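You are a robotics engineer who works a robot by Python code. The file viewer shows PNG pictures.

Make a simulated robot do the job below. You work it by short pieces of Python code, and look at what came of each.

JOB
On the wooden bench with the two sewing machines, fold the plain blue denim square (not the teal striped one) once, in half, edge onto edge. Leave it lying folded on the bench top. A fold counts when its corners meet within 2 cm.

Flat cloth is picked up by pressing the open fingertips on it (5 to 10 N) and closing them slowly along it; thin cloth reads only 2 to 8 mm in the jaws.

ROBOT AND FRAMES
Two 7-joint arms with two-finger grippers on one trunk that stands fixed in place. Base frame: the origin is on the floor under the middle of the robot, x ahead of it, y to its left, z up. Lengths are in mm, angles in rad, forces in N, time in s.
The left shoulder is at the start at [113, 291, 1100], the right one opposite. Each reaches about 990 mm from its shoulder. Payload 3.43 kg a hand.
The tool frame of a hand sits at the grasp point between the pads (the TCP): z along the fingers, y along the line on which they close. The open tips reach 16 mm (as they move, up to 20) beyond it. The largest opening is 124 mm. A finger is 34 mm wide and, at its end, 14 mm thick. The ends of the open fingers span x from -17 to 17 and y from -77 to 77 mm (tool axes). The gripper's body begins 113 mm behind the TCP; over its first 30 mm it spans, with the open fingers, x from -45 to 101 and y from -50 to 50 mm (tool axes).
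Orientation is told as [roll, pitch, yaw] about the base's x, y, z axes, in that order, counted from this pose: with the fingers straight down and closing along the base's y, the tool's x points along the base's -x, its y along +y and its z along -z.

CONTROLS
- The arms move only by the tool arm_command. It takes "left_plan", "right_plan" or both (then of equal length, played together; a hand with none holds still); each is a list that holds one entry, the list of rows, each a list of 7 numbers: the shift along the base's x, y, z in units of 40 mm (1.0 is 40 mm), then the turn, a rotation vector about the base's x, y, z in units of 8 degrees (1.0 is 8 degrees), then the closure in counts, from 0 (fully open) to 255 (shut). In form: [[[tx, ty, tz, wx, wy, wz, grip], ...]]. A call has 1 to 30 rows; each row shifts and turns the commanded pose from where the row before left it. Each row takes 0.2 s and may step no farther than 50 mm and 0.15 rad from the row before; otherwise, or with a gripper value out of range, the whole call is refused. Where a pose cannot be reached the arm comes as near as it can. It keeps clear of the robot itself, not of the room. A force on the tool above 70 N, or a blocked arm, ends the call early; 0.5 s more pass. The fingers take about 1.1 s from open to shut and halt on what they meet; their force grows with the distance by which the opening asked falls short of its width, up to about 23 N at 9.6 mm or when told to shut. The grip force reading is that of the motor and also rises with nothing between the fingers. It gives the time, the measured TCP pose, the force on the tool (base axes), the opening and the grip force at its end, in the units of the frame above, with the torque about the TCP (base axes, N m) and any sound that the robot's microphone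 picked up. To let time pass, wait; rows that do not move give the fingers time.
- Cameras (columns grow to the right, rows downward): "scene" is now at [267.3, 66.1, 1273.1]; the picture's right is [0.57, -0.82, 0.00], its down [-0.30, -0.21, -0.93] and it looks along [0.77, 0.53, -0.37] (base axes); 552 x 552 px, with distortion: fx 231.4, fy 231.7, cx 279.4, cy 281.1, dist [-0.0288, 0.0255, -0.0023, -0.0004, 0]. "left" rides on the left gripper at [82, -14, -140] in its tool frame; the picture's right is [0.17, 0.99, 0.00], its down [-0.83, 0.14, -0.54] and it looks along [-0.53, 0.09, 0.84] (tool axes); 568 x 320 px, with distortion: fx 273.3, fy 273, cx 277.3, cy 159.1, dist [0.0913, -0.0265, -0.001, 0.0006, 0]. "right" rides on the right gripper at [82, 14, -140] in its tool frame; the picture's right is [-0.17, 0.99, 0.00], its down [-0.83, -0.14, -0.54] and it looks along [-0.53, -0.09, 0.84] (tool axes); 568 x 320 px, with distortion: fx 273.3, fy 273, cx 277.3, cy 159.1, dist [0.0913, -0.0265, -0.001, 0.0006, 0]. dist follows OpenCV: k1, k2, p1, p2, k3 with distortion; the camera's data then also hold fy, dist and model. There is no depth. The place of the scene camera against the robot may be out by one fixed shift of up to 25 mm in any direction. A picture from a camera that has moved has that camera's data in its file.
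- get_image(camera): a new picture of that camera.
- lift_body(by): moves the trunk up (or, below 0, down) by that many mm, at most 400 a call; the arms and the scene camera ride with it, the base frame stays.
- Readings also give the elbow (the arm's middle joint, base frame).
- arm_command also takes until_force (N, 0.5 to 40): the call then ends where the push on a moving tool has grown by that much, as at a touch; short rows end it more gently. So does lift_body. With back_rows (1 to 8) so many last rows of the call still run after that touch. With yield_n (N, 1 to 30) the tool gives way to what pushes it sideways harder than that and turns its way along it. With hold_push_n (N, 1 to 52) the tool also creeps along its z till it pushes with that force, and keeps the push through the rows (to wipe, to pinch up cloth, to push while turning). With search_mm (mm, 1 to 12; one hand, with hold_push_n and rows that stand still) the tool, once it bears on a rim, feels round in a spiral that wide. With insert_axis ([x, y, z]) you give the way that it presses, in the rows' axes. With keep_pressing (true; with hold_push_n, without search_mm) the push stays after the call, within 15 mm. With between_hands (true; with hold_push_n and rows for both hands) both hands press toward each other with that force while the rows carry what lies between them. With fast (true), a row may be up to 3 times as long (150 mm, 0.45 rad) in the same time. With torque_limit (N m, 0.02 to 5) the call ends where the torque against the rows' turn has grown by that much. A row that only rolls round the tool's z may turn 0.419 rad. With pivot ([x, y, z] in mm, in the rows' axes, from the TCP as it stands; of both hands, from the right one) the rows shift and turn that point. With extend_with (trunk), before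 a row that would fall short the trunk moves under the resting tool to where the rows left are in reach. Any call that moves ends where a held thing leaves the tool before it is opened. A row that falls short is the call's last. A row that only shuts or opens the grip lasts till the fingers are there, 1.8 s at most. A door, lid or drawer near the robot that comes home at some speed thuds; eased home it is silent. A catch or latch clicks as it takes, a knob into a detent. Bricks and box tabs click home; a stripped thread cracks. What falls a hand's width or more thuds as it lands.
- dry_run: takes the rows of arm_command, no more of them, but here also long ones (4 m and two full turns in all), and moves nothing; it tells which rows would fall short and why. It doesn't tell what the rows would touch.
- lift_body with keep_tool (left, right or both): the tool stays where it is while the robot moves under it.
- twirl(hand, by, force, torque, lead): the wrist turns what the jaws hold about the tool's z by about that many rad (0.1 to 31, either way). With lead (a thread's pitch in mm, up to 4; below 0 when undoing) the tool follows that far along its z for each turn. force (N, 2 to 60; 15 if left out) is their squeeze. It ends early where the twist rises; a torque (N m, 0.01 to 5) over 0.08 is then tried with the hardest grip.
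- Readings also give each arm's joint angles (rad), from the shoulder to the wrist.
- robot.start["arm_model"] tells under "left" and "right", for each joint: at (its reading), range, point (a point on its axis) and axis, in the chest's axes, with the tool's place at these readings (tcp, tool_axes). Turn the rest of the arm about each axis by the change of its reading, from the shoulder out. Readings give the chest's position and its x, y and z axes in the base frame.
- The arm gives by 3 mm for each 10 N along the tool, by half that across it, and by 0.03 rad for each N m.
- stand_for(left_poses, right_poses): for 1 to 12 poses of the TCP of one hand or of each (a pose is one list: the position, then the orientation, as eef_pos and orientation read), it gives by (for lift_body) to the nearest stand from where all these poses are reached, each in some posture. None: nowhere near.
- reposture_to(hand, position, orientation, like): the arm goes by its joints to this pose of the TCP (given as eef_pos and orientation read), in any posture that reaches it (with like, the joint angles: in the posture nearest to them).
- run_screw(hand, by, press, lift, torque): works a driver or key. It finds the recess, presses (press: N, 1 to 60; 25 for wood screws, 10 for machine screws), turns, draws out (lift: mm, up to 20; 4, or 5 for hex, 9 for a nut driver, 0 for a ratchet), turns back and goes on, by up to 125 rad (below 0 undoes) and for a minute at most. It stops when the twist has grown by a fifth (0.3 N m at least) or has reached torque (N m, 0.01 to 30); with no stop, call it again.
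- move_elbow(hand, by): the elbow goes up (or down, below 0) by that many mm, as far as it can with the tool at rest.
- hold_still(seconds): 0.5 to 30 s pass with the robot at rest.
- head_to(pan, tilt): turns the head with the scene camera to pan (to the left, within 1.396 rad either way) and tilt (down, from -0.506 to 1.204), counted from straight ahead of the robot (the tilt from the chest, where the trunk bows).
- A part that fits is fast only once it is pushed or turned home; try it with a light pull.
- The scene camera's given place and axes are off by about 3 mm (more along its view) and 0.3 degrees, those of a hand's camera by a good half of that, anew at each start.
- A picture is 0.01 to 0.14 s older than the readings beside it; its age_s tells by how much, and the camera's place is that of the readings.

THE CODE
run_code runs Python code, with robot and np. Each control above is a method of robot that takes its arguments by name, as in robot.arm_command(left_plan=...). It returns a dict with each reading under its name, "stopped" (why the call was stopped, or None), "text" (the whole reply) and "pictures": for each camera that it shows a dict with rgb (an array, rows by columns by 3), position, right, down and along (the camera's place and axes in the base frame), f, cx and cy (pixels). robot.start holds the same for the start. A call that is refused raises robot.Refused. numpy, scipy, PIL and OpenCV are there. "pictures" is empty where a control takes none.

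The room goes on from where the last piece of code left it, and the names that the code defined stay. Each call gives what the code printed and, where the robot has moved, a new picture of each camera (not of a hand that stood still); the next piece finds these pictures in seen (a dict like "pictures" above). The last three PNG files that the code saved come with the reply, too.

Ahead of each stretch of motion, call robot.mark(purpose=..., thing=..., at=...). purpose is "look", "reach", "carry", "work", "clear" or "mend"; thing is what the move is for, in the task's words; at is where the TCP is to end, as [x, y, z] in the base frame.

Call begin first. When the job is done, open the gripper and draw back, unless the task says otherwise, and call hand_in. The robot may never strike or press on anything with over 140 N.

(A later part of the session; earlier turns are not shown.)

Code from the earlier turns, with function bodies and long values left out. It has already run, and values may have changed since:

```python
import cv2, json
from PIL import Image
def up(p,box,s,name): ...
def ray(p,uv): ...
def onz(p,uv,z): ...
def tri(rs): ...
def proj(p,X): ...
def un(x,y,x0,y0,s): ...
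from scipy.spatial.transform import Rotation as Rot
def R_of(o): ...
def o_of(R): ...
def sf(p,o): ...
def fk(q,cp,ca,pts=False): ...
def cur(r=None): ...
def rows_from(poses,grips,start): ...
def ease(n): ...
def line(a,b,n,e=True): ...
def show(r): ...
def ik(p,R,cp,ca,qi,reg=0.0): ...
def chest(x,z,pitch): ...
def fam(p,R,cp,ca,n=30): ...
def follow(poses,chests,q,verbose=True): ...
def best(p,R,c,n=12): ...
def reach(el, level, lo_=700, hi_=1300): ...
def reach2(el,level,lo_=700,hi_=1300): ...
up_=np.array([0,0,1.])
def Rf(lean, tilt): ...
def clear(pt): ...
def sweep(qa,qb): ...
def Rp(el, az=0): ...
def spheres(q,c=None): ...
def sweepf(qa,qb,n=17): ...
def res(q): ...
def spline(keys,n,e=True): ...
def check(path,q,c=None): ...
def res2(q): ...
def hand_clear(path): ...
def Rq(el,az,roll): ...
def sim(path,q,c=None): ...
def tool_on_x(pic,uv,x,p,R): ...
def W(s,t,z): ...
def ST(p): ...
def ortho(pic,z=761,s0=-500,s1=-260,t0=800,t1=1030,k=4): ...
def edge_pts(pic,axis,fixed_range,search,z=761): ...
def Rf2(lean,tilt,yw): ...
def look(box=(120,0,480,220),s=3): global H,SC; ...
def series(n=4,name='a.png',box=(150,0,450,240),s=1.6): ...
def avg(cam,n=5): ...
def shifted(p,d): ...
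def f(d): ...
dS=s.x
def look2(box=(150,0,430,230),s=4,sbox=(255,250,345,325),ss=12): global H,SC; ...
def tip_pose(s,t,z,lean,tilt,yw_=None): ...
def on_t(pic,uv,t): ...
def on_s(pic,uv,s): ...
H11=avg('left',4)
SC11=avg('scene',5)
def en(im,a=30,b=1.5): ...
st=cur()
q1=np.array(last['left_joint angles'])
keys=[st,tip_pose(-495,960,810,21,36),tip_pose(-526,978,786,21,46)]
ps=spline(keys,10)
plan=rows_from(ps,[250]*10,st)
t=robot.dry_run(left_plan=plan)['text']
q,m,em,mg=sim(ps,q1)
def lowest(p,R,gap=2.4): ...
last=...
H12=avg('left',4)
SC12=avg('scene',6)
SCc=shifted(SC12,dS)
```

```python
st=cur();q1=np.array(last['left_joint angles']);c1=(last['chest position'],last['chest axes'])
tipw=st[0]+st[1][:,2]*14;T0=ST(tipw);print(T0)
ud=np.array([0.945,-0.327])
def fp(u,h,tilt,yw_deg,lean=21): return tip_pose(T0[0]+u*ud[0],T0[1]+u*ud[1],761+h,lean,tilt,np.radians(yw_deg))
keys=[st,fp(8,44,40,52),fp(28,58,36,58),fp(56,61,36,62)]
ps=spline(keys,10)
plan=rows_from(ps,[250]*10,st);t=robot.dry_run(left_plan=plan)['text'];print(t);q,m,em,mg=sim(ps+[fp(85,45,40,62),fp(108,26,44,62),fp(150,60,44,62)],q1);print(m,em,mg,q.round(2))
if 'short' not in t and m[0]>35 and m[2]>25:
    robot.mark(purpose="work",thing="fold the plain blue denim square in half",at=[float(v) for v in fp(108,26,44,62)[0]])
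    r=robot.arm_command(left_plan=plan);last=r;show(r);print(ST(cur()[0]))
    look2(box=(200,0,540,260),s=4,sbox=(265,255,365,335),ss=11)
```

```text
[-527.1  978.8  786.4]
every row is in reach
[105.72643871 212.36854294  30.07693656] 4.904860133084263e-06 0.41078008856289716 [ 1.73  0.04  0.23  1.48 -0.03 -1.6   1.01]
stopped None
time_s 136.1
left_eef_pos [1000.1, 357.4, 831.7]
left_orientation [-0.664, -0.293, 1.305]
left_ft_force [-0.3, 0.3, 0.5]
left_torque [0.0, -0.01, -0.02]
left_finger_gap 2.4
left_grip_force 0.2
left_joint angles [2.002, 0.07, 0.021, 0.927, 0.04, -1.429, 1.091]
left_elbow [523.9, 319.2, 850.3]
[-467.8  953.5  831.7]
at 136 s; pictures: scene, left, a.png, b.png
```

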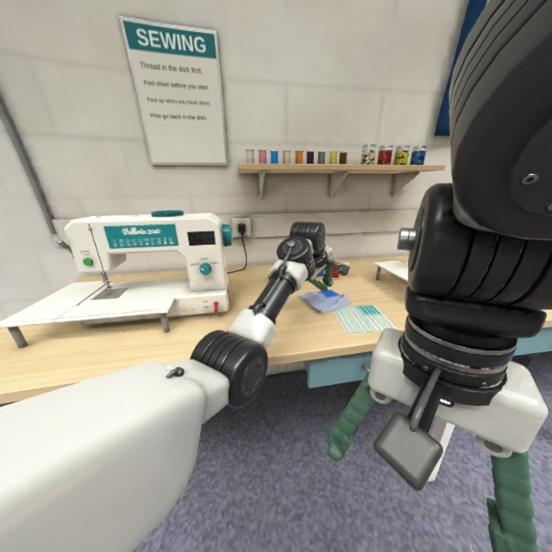

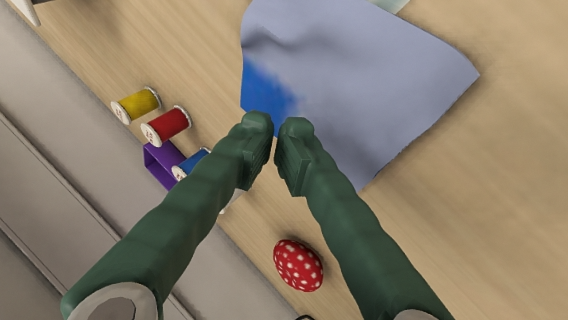

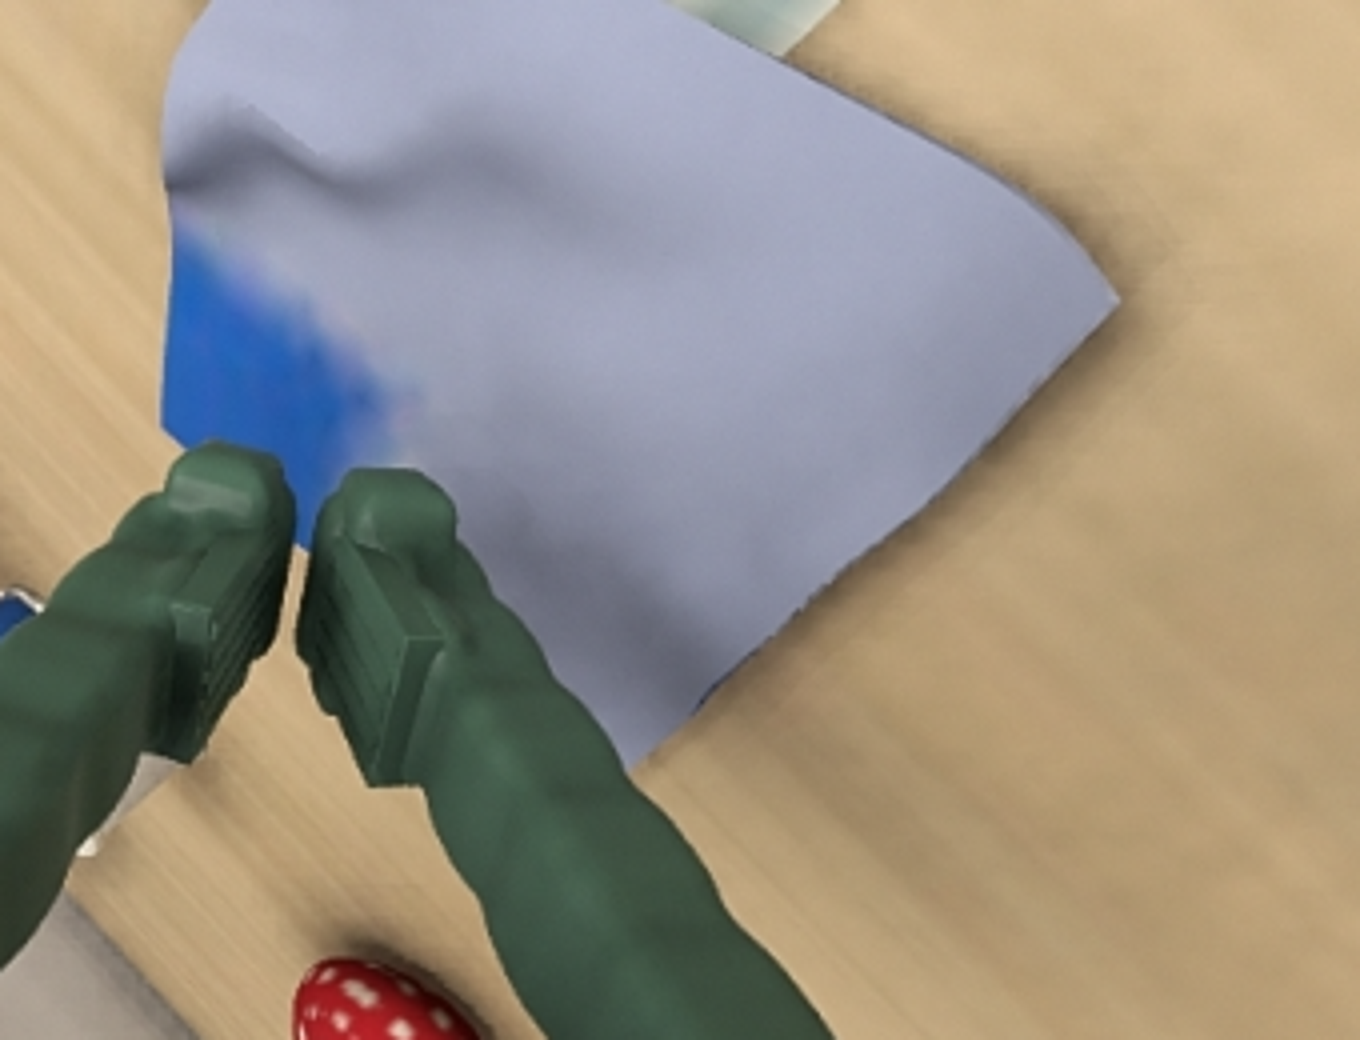

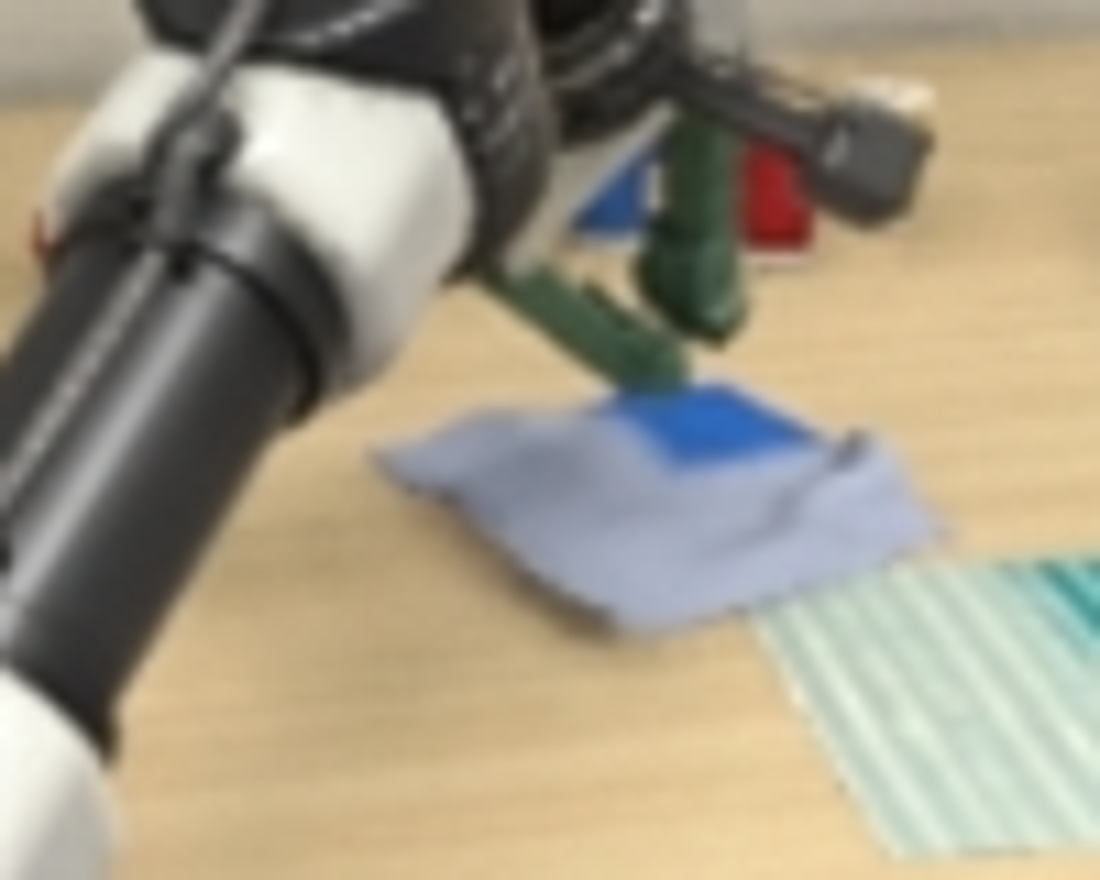

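```python
H13=avg('left',4);SC13=avg('scene',6);SCc=shifted(SC13,dS)
Image.fromarray(np.hstack([en(ortho(H13,z=762,s0=-590,s1=-370,t0=850,t1=1090,k=3.4)),en(ortho(SCc,z=762,s0=-590,s1=-370,t0=850,t1=1090,k=3.4),30,1.3)])).save('a.png')
Image.fromarray(en(SC13['rgb'],30,1.3)).crop((294,282,356,320)).resize((1364,836),Image.LANCZOS).save('b.png')
for k,a,b in [('NL',(1120,298),(612,612)),('FR',(160,427),(725,385))]:
    x,e=tri([ray(H13,un(*a,200,0,4)),ray(SCc,un(*b,265,255,11))]);print(k,ST(x),e)
# left edge from the two hand views (it did not move between them)
e13=[un(*a,200,0,4) for a in [(1120,298),(1020,405),(930,503),(830,585),(720,685),(635,770)]]
e12=np.array([un(*a,0,0,2.5) for a in [(1418,550),(1310,620),(1200,710),(1125,772)]])
for uv in e13[1:]:
    bestz=None
    for z in np.arange(758,790,0.5):
        X=onz(H13,uv,z);p2=proj(H12,X)[0]
        d=min(np.linalg.norm(p2-(e12[i]+np.clip((p2-e12[i])@(e12[i+1]-e12[i])/((e12[i+1]-e12[i])@(e12[i+1]-e12[i])),-1.5 if i==0 else 0,1)*(e12[i+1]-e12[i]))) for i in range(3))
        if bestz is None or d<bestz[0]: bestz=(d,ST(X))
    print(bestz)
```

```text
NL [-428.7  877.1  775.8] [0.5, 0.5]
FR [-534.5 1044.2  766.7] [0.2, 0.2]
(np.float64(14.144712383556168), array([-425.8,  888.5,  783.5]))
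(np.float64(0.07061293628284374), array([-420.9,  905.1,  782.5]))
(np.float64(0.04075106192905507), array([-418.6,  922.5,  785. ]))
(np.float64(1.9236281509356232), array([-414.5,  946.7,  789.5]))
(np.float64(4.9504596775534315), array([-405.6,  983.6,  783.5]))
at 136 s; pictures: a.png, b.png
```

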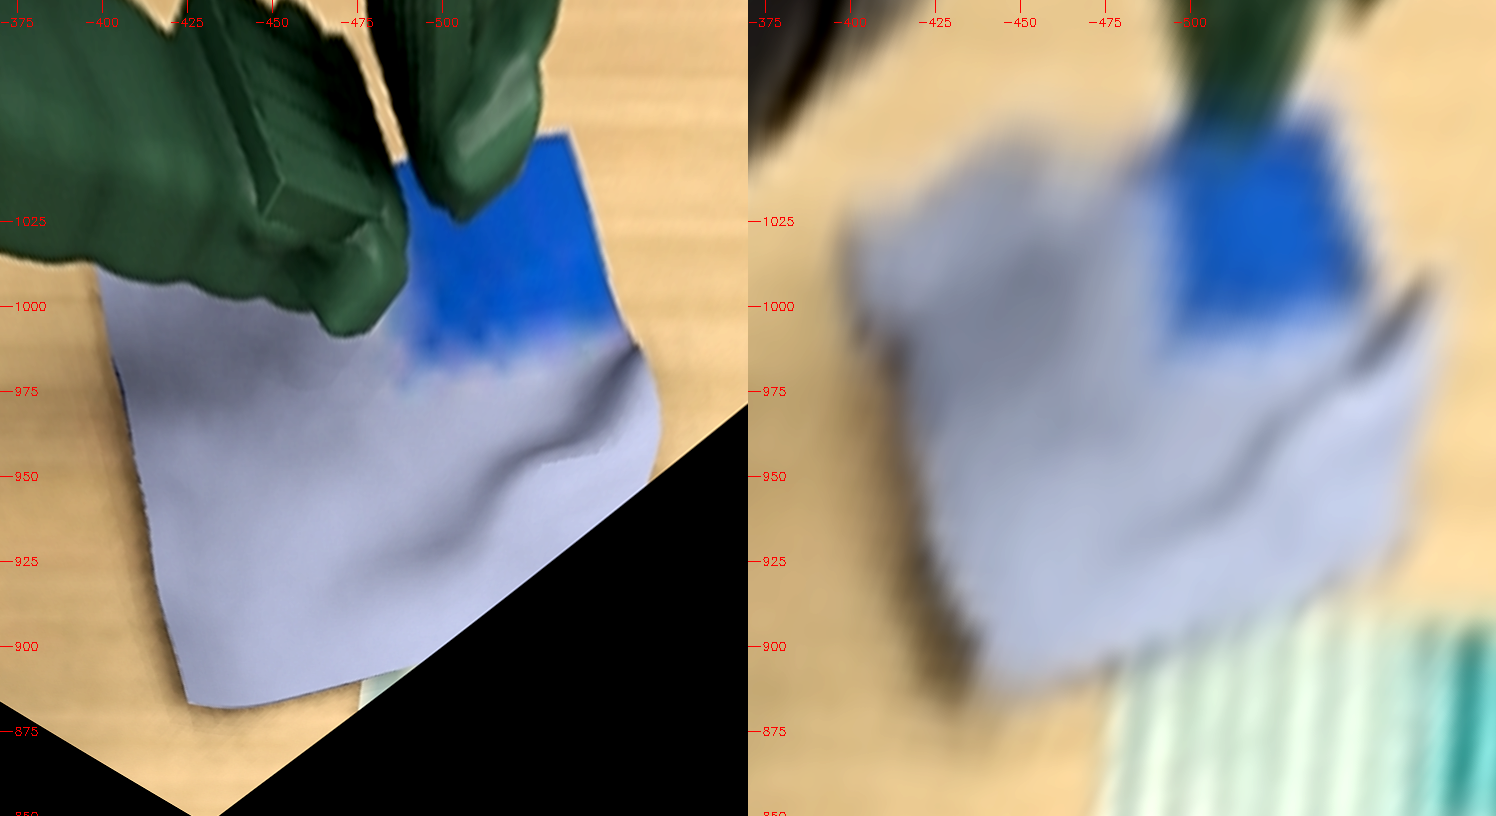

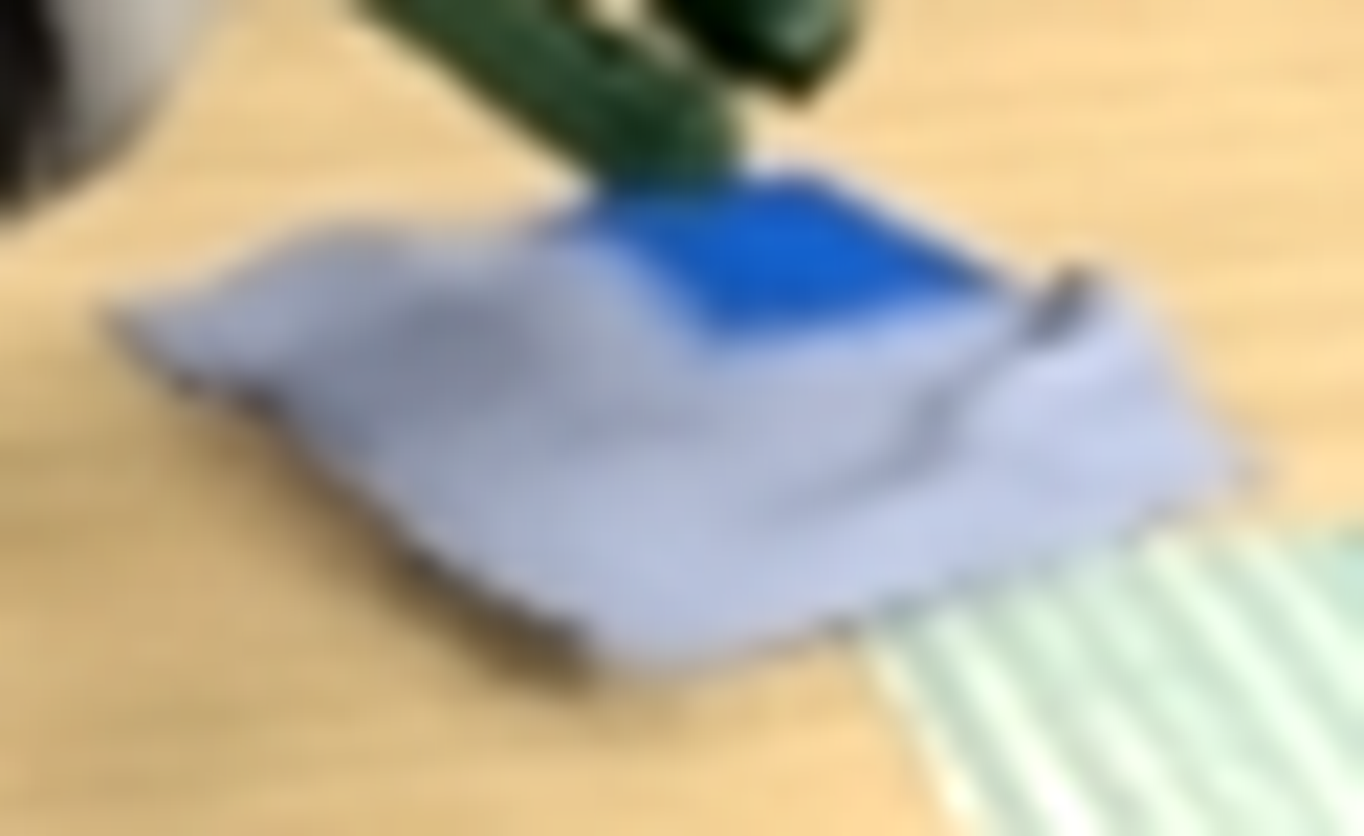

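```python
st=cur();q1=np.array(last['left_joint angles']);c1=(last['chest position'],last['chest axes'])
Rd=Rf2(16,20,np.radians(58))
def corner_pose(s,t,z,R,v=(14,10,17)): return (W(s,t,z)-R@np.array(v),R)
a=corner_pose(-443,965,767,Rd);b=corner_pose(-365,962,761,Rd)
ps=spline([st,corner_pose(-448,963,792,Rf2(18,26,np.radians(59))),a],7)
plan=rows_from(ps,[250]*7,st);t=robot.dry_run(left_plan=plan)['text'];print(t);q,m,em,mg=sim(ps+line(a,b,4),q1);print(m,em,mg,q.round(2),sim(ps,q1)[0].round(2))
if 'short' not in t and m[0]>35 and m[2]>35:
    robot.mark(purpose="mend",thing="slide the denim square nearer, off the striped square",at=[float(v) for v in b[0]])
    r=robot.arm_command(left_plan=plan);last=r;print(ST(cur()[0]),r['left_ft_force'])
    r=robot.arm_command(left_plan=[[[0,0,0,0,0,0,250]]*4],hold_push_n=4);last=r;print(ST(cur()[0]),r['left_ft_force'],r['stopped'])
    d=(b[0]-a[0]);d[2]=0
    us=np.diff(np.r_[0,ease(9)])
    r=robot.arm_command(left_plan=[[[*map(float,d*u/40),0,0,0,250] for u in us]],hold_push_n=4);last=r;show(r);print(ST(cur()[0]))
    look2(box=(120,0,500,260),s=3,sbox=(255,255,365,335),ss=11)
```

```text
left hand would fall short: row 7 (row 7: the arm is stretched; short by 4.0 mm and 0.017 rad; the last pose is in reach with the trunk moved by -50.0 mm; with extend_with the robot looks for a place from which the rows are in reach)
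[ 77.53872642 230.46179391  80.07032545] 0.012059484075675126 2.2273849431542203e-15 [ 2.43  0.07  0.61  0.17  1.19 -0.92 -0.36] [ 2.35  0.11 -0.01  0.17 -0.   -1.29  0.95]
at 136 s; pictures: scene
```

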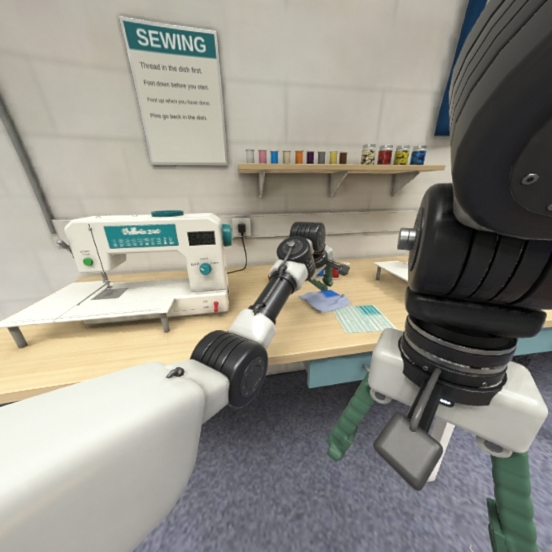

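```python
Rd=Rf2(20,29,np.radians(58))
a=corner_pose(-443,965,767,Rd,(14,12,16));b=corner_pose(-365,962,761,Rd,(14,12,16))
ps=spline([st,corner_pose(-448,963,790,Rf2(20,31,np.radians(59)),(14,12,16)),a],6)
plan=rows_from(ps,[250]*6,st);t=robot.dry_run(left_plan=plan)['text'];print(t);q,m,em,mg=sim(ps+line(a,b,4),q1);qa=sim(ps,q1)[0];print(m,em,mg,q.round(2),qa.round(2))
if 'short' not in t and m[0]>35 and m[2]>35 and qa[3]>0.42:
    robot.mark(purpose="mend",thing="slide the denim square nearer, off the striped square",at=[float(v) for v in b[0]])
    r=robot.arm_command(left_plan=plan);last=r;print(ST(cur()[0]),r['left_ft_force'])
    r=robot.arm_command(left_plan=[[[0,0,0,0,0,0,250]]*4],hold_push_n=4);last=r;print(ST(cur()[0]),r['left_ft_force'],r['stopped'])
    d=(b[0]-a[0]);d[2]=0
    us=np.diff(np.r_[0,ease(9)])
    r=robot.arm_command(left_plan=[[[*map(float,d*u/40),0,0,0,250] for u in us]],hold_push_n=4);last=r;show(r);print(ST(cur()[0]))
    look2(box=(120,0,500,260),s=3,sbox=(255,255,365,335),ss=11)
```

```text
every row is in reach
[ 64.74251    176.33904721  44.57511571] 2.7650795092785143e-06 0.39987886122447613 [ 1.86  0.15  0.19  1.13 -0.09 -1.61  0.94] [ 2.03  0.11  0.06  0.78 -0.03 -1.43  1.01]
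[-441.3  970.8  791. ] [1.1, 0.0, 0.5]
[-443.3  973.3  784.6] [0.0, 0.4, 1.4] None
stopped None
time_s 141.2
left_eef_pos [947.8, 442.2, 780.3]
left_orientation [-0.548, -0.306, 1.196]
left_ft_force [2.6, -2.5, 12.6]
left_torque [-0.11, -0.02, 0.02]
left_finger_gap 0.0
left_grip_force 0.1
left_joint angles [1.874, 0.148, 0.182, 1.077, -0.068, -1.56, 0.934]
left_elbow [506.5, 353.2, 807.1]
[-371.2  977.8  780.3]
at 141 s; pictures: scene, left, a.png, b.png
```

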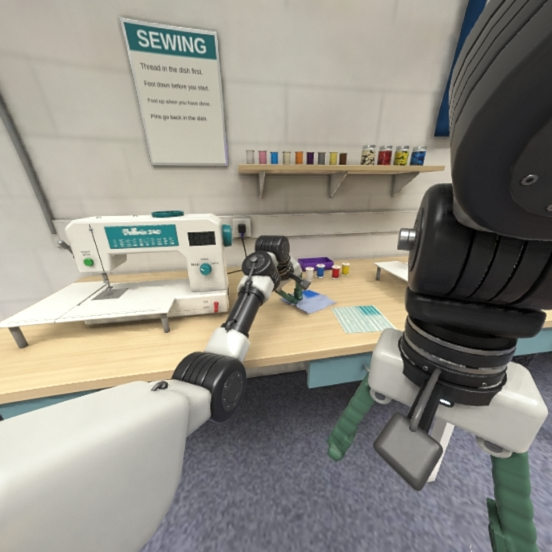

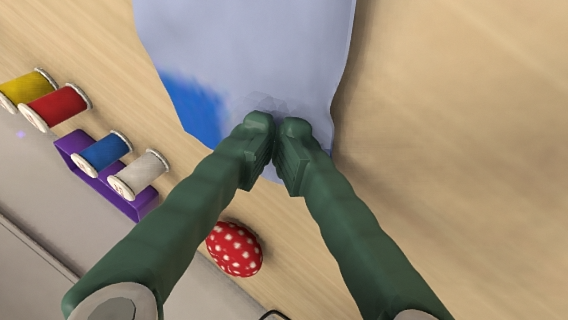

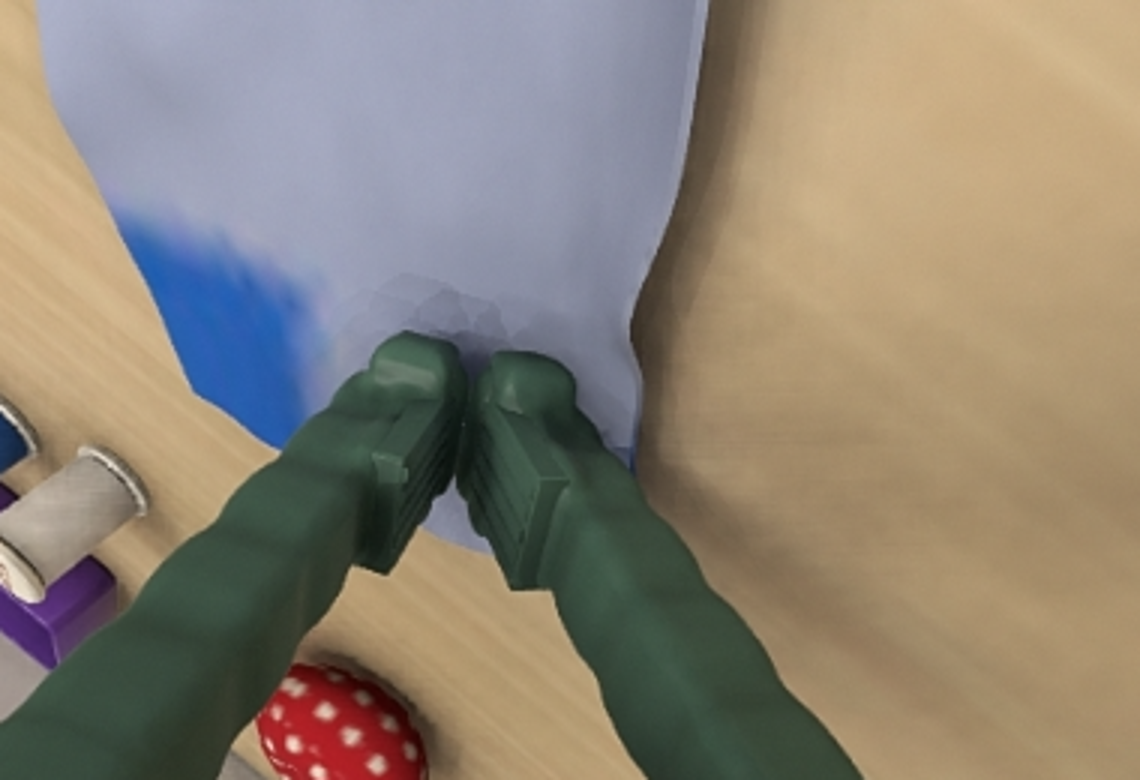

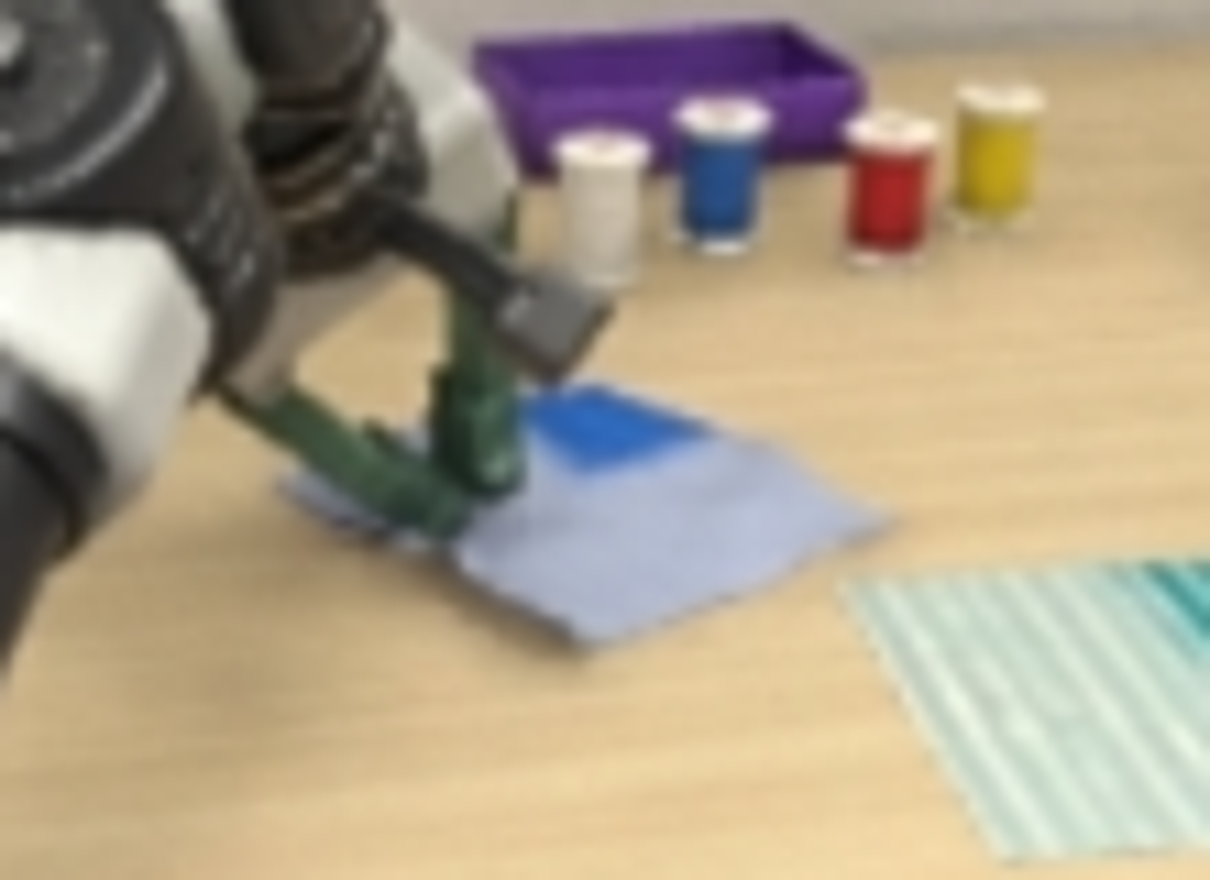

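```python
H14=avg('left',4);SC14=avg('scene',6);SCc=shifted(SC14,dS)
Image.fromarray(np.hstack([en(ortho(H14,z=762,s0=-530,s1=-310,t0=850,t1=1090,k=3.4)),en(ortho(SCc,z=762,s0=-530,s1=-310,t0=850,t1=1090,k=3.4),30,1.3)])).save('a.png')
for k,b,z in [('NL',(575,632),772),('FL',(275,483),766),('NR',(898,520),762),('FR',(600,385),762)]:
    print(k,ST(onz(SCc,un(*b,255,255,11),z)),onz(SCc,un(*b,255,255,11),z).round())
for a_ in [(710,0),(680,190),(632,320),(640,400),(635,465)]:
    print([ST(onz(H14,un(*a_,120,0,3),z)).tolist() for z in (768,776)])
print(ST(onz(H14,un(192,395,120,0,3),762)))
```

```text
NL [-386.6  881.5  772. ] [892. 362. 772.]
FL [-323.  1007.7  766. ] [934. 497. 766.]
NR [-517.6  949.3  762. ] [1033.  320.  762.]
FR [-456.6 1073.3  762. ] [1076.  451.  762.]
[[-378.7, 893.3, 768.0], [-377.3, 889.8, 776.0]]
[[-368.4, 914.4, 768.0], [-367.8, 909.4, 776.0]]
[[-362.4, 937.7, 768.0], [-362.2, 931.0, 776.0]]
[[-352.5, 950.6, 768.0], [-353.0, 942.9, 776.0]]
[[-344.8, 964.7, 768.0], [-345.9, 956.0, 776.0]]
[-455.4 1071.9  762. ]
at 141 s; pictures: a.png
```

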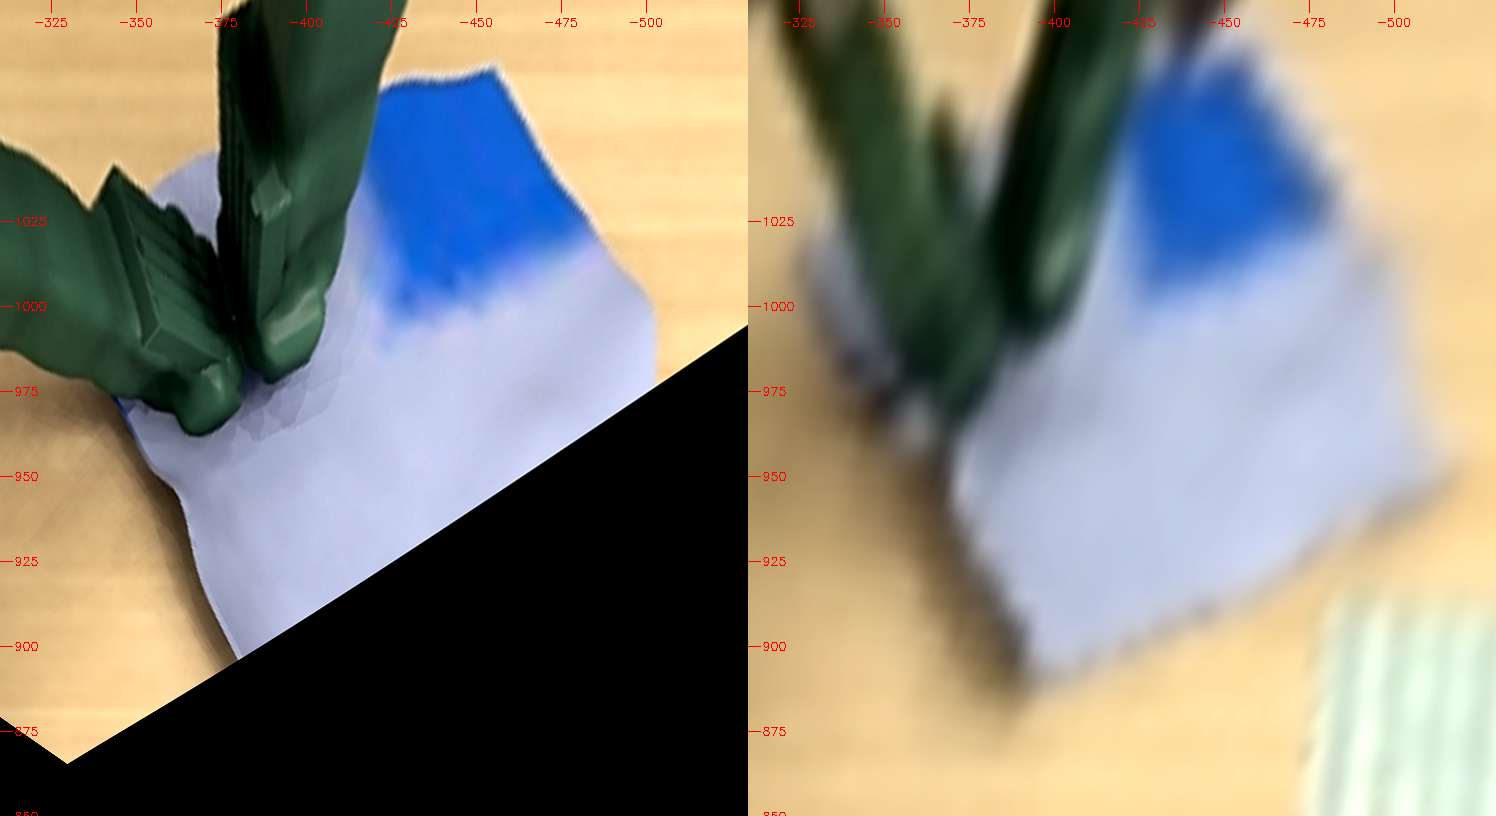

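```python
st=cur();q1=np.array(last['left_joint angles']);c1=(last['chest position'],last['chest axes'])
v=np.array([14,10,17.]);cpt=st[0]+st[1]@v
dd=np.array([-0.975,0.22,0])*46
Rb=Rf2(18,16,np.radians(58));rv=Rot.from_matrix(Rb@st[1].T).as_rotvec()
ps=[]
for u in ease(7):
    R=Rot.from_rotvec(rv*u).as_matrix()@st[1];ps.append((cpt+dd*u+up_*1.0*min(1,3*u)-R@v,R))
plan=rows_from(ps,[250]*7,st);t=robot.dry_run(left_plan=plan)['text'];print(t);q,m,em,mg=sim(ps,q1);print(m,em,mg,q.round(2))
if 'short' not in t and m[0]>35 and m[2]>35:
    robot.mark(purpose="mend",thing="slide the denim square into easy reach",at=[float(x) for x in ps[-1][0]])
    r=robot.arm_command(left_plan=plan,hold_push_n=5);last=r;show(r);print(ST(cur()[0]))
    H15=avg('left',3);SC15=avg('scene',5);SCc=shifted(SC15,dS)
    Image.fromarray(np.hstack([en(ortho(H15,z=762,s0=-500,s1=-270,t0=820,t1=1070,k=3.2)),en(ortho(SCc,z=762,s0=-500,s1=-270,t0=820,t1=1070,k=3.2),30,1.3)])).save('a.png')
    up(SC15,(255,265,355,335),11,'b.png')
```

```text
every row is in reach
[ 66.07127053 176.95858216  43.95199991] 4.778857395779823e-07 0.23680335125300145 [ 1.93  0.2   0.06  1.03 -0.09 -1.77  0.94]
stopped None
time_s 143.0
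left_eef_pos [908.5, 450.7, 780.6]
left_orientation [-0.284, -0.298, 1.097]
left_ft_force [2.9, 0.1, 12.5]
left_torque [-0.07, 0.01, 0.04]
left_finger_gap 0.4
left_grip_force 0.0
left_joint angles [1.937, 0.199, 0.054, 1.016, -0.08, -1.773, 0.932]
left_elbow [511.5, 368.2, 829.4]
[-337.1  956.5  780.6]
at 143 s; pictures: scene, left, a.png, b.png
```

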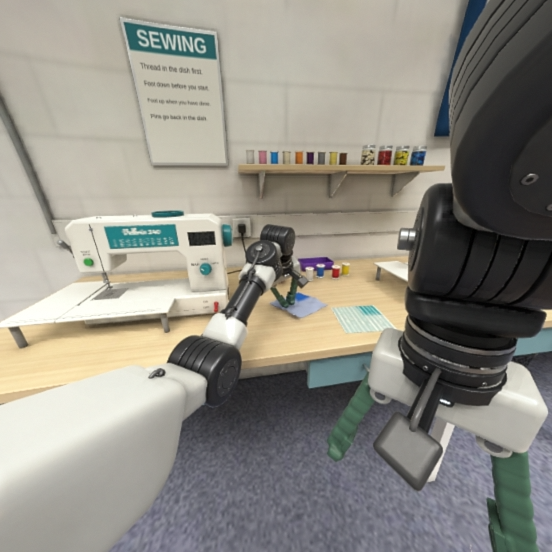

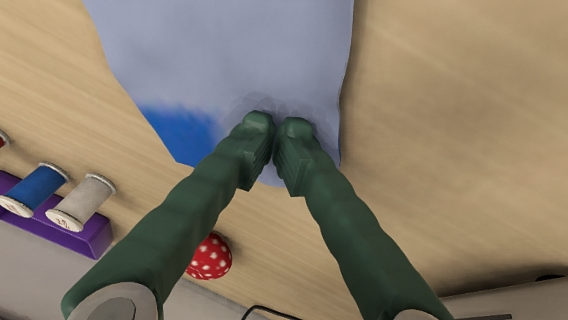

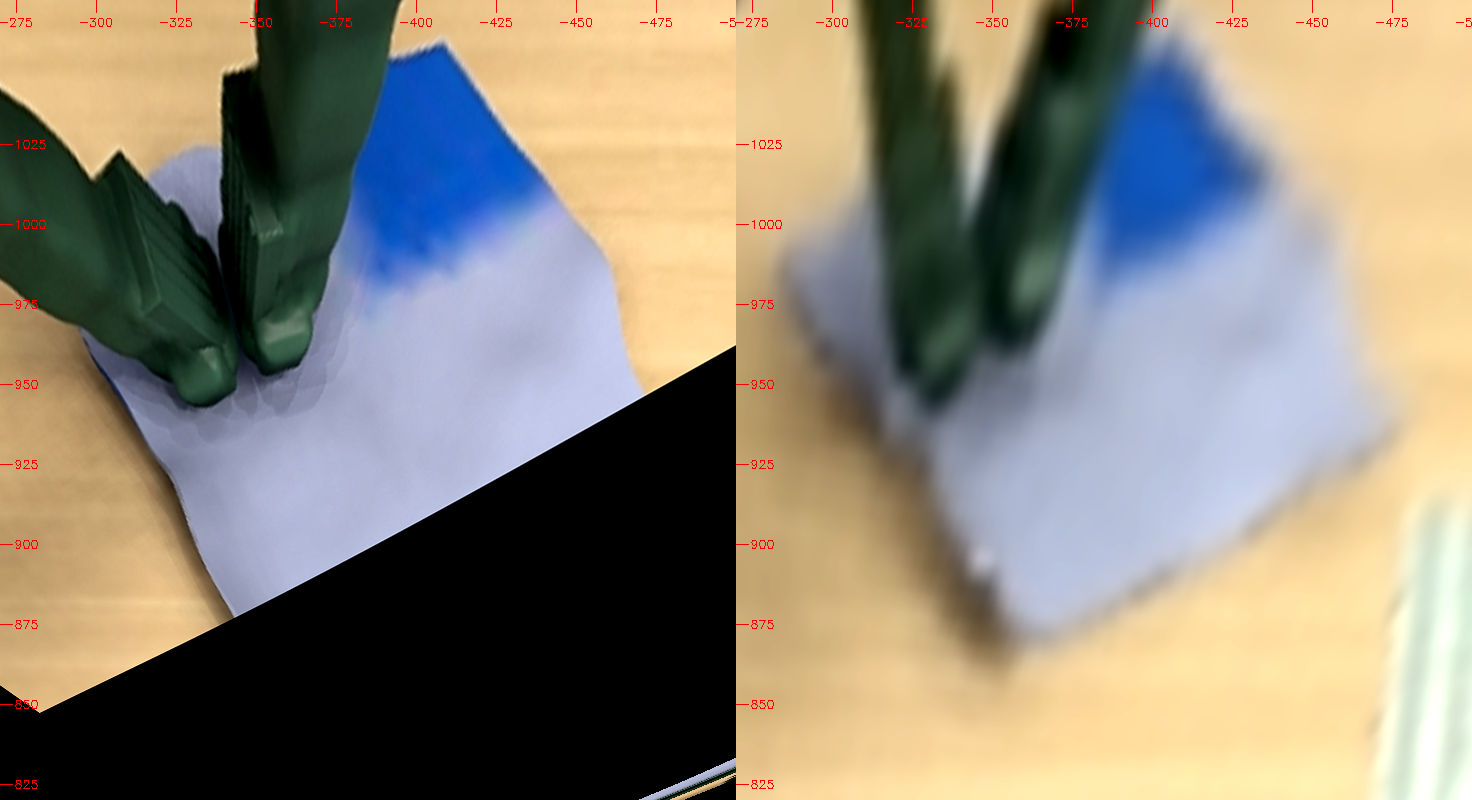

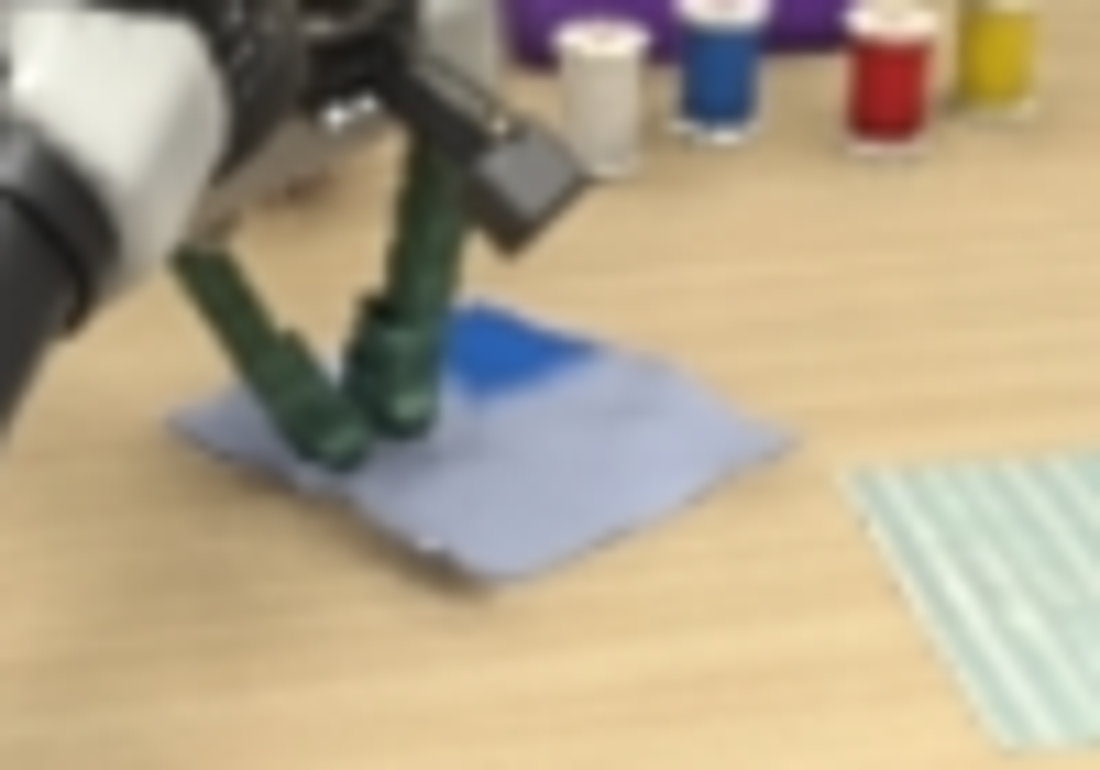

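```python
st=cur();q1=np.array(last['left_joint angles']);c1=(last['chest position'],last['chest axes'])
yF=np.radians(73.8)
E0=W(-317,927,0);U=np.array([np.sin(yF),-np.cos(yF),0]);V=np.array([np.cos(yF),np.sin(yF),0])
def UV(p): return np.array([(p-E0)@U,(p-E0)@V,p[2]-761]).round(1)
def fq(u,v,h,tilt,lean=9):
    R=Rf2(lean,tilt,yF);return (E0+U*u+V*v+up_*(761+h)-R[:,2]*14,R)
print(UV(st[0]+st[1][:,2]*14))
# the aim lies about 4 mm under the measured pose while the tip presses
start=(st[0]-up_*3.5,st[1])
pre=fq(4,0,20,1)
ps=[(st[0]+up_*6,st[1])]+spline([(st[0]+up_*6,st[1]),(st[0]+up_*22-U*8,Rf2(15,11,np.radians(63))),fq(4,1,30,3,10),pre],7)
gs=[250,250,240,225,206,206,206,206]
plan=rows_from(ps,gs,start);t=robot.dry_run(left_plan=plan)['text'];print(t);q,m,em,mg=sim(ps+[fq(4,0,7,1),fq(19,0,4,1)],q1);print(m,em,mg,q.round(2))
if 'short' not in t and m[0]>35 and m[2]>35 and q[3]>0.36:
    robot.mark(purpose="reach",thing="raised edge of the plain blue denim square",at=[float(x) for x in fq(4,0,7,1)[0]])
    r=robot.arm_command(left_plan=plan);last=r;show(r);print(UV(cur()[0]+cur()[1][:,2]*14))
    look2(box=(100,0,440,220),s=4,sbox=(255,265,355,335),ss=11)
```

```text
[36.2 19.7  6.8]
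every row is in reach
[ 76.90653934 179.79808634  46.83856804] 1.4004502426619084e-05 0.05155483677432082 [ 2.22  0.18 -0.11  0.47  0.01 -1.82  1.12]
stopped None
time_s 145.2
left_eef_pos [877.2, 440.4, 791.0]
left_orientation [-0.014, -0.154, 1.293]
left_ft_force [0.2, -0.1, 0.6]
left_torque [0.03, 0.01, 0.02]
left_finger_gap 22.9
left_grip_force 0.1
left_joint angles [2.168, 0.195, -0.106, 0.618, 0.023, -1.927, 1.103]
left_elbow [529.9, 360.6, 915.7]
[ 4.6  0.1 16.2]
at 145 s; pictures: scene, left, a.png, b.png
```

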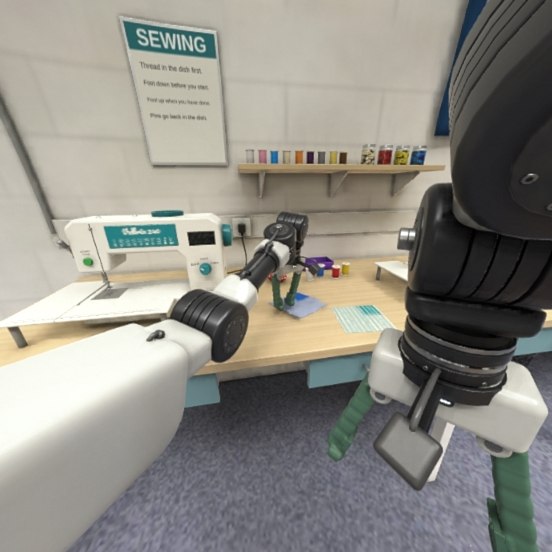

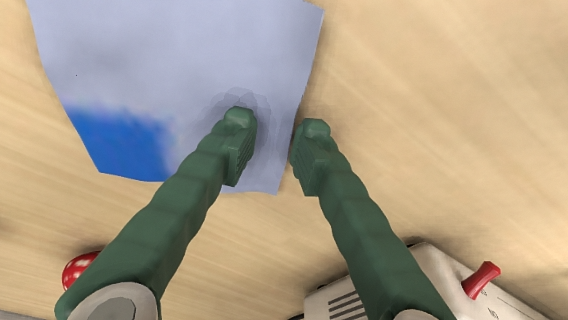

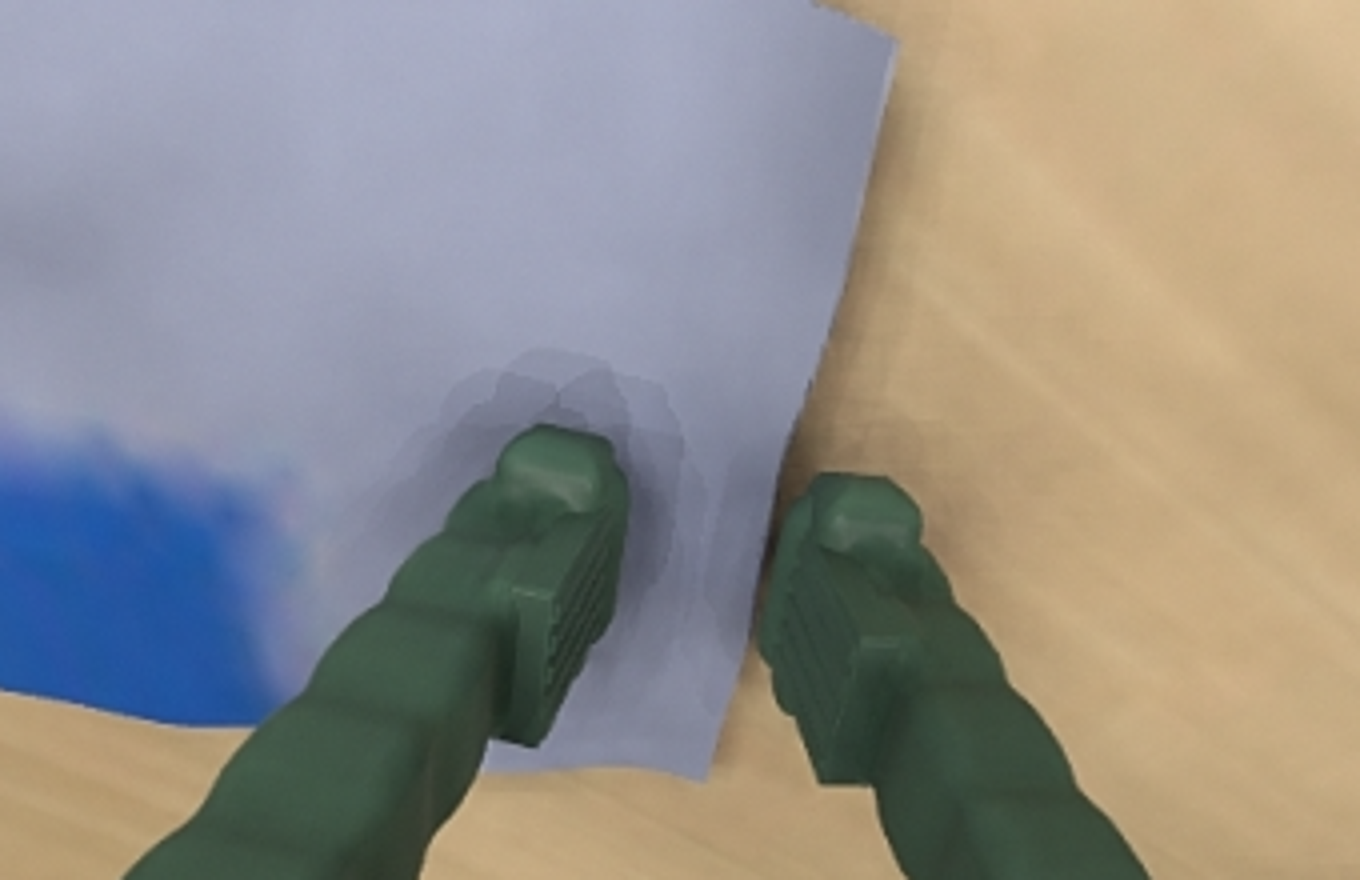

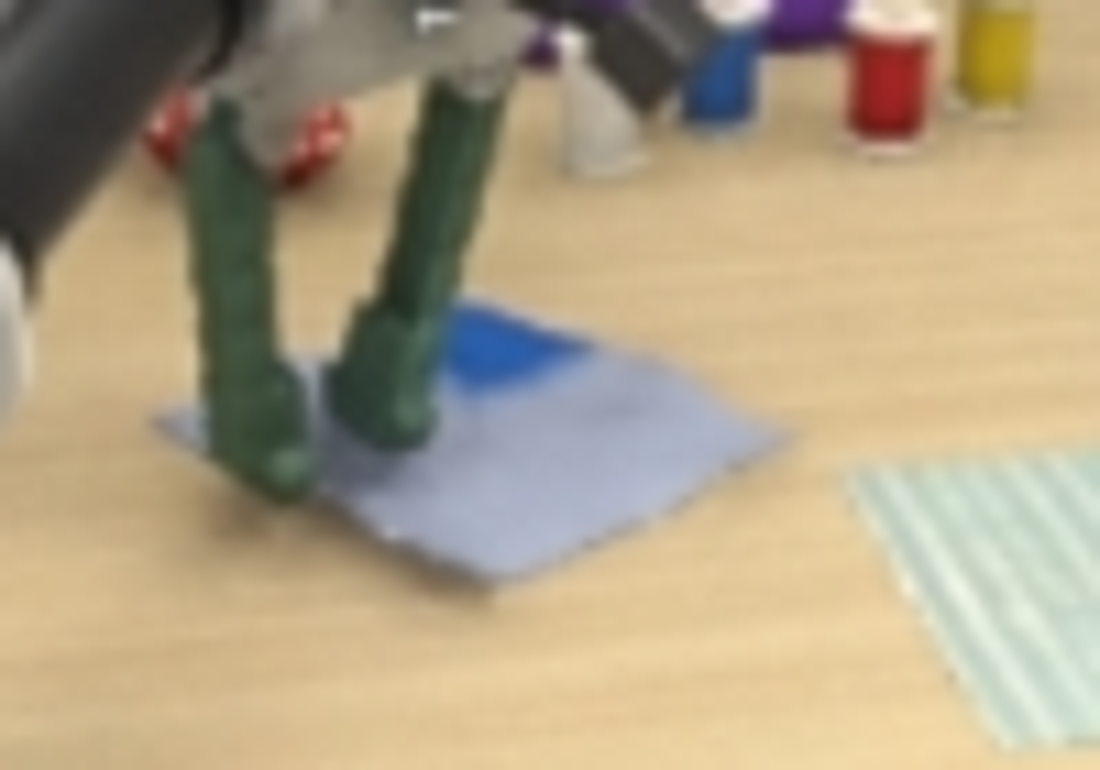

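```python
def ortho2(pic,z=762,u0=-40,u1=180,v0=-100,v1=100,k=4):
    uu=np.arange(u0,u1,1/k);vv=np.arange(v1,v0,-1/k);Ug,Vg=np.meshgrid(uu,vv)
    X=E0+Ug[...,None]*U+Vg[...,None]*V+z*up_
    uv=proj(pic,X.reshape(-1,3)).reshape(*Ug.shape,2).astype(np.float32)
    ok=((X-np.array(pic['position']))@np.array(pic['along']))/np.linalg.norm(X-np.array(pic['position']),axis=-1)>0.5
    im=np.ascontiguousarray(cv2.remap(pic['rgb'],uv[...,0],uv[...,1],cv2.INTER_CUBIC)*ok[...,None]).astype(np.uint8);im=en(im,25,1.35)
    for u in range(-100,251,25):
        x=int((u-u0)*k);cv2.line(im,(x,0),(x,12),(255,0,0),1);cv2.putText(im,str(u),(x-10,26),0,0.4,(255,0,0),1)
    for v_ in range(-150,151,25):
        y=int((v1-v_)*k);cv2.line(im,(0,y),(12,y),(255,0,0),1);cv2.putText(im,str(v_),(14,y+4),0,0.4,(255,0,0),1)
    return im
H16=avg('left',3);SC16=avg('scene',5);SCc=shifted(SC16,dS)
Image.fromarray(np.hstack([ortho2(H16,k=3.3),ortho2(SCc,k=3.3)])).save('a.png')
for k,a_,b in [('NL',(898,42),(490,578)),('FL',(708,780),(152,420))]:
    x,e=tri([ray(H16,un(*a_,100,0,4)),ray(SCc,un(*b,255,265,11))]);print(k,UV(x),e)
print([UV(onz(H16,un(780,480,100,0,4),z)) for z in (765,770,775)])
print('FR',UV(onz(H16,(100,172),762)),'NR',UV(onz(SCc,un(800,435,255,265,11),762)))
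```

```text
NL [ -3.2 -77.   11.1] [4.0, 4.0]
FL [-6.8 69.   2.2] [0.2, 0.2]
[array([-5.8, -8.3,  4. ]), array([ -5.1, -11.4,   9. ]), array([ -4.3, -14.6,  14. ])]
FR [133.8  71.6   1. ] NR [147.4 -66.9   1. ]
at 145 s; pictures: a.png
```

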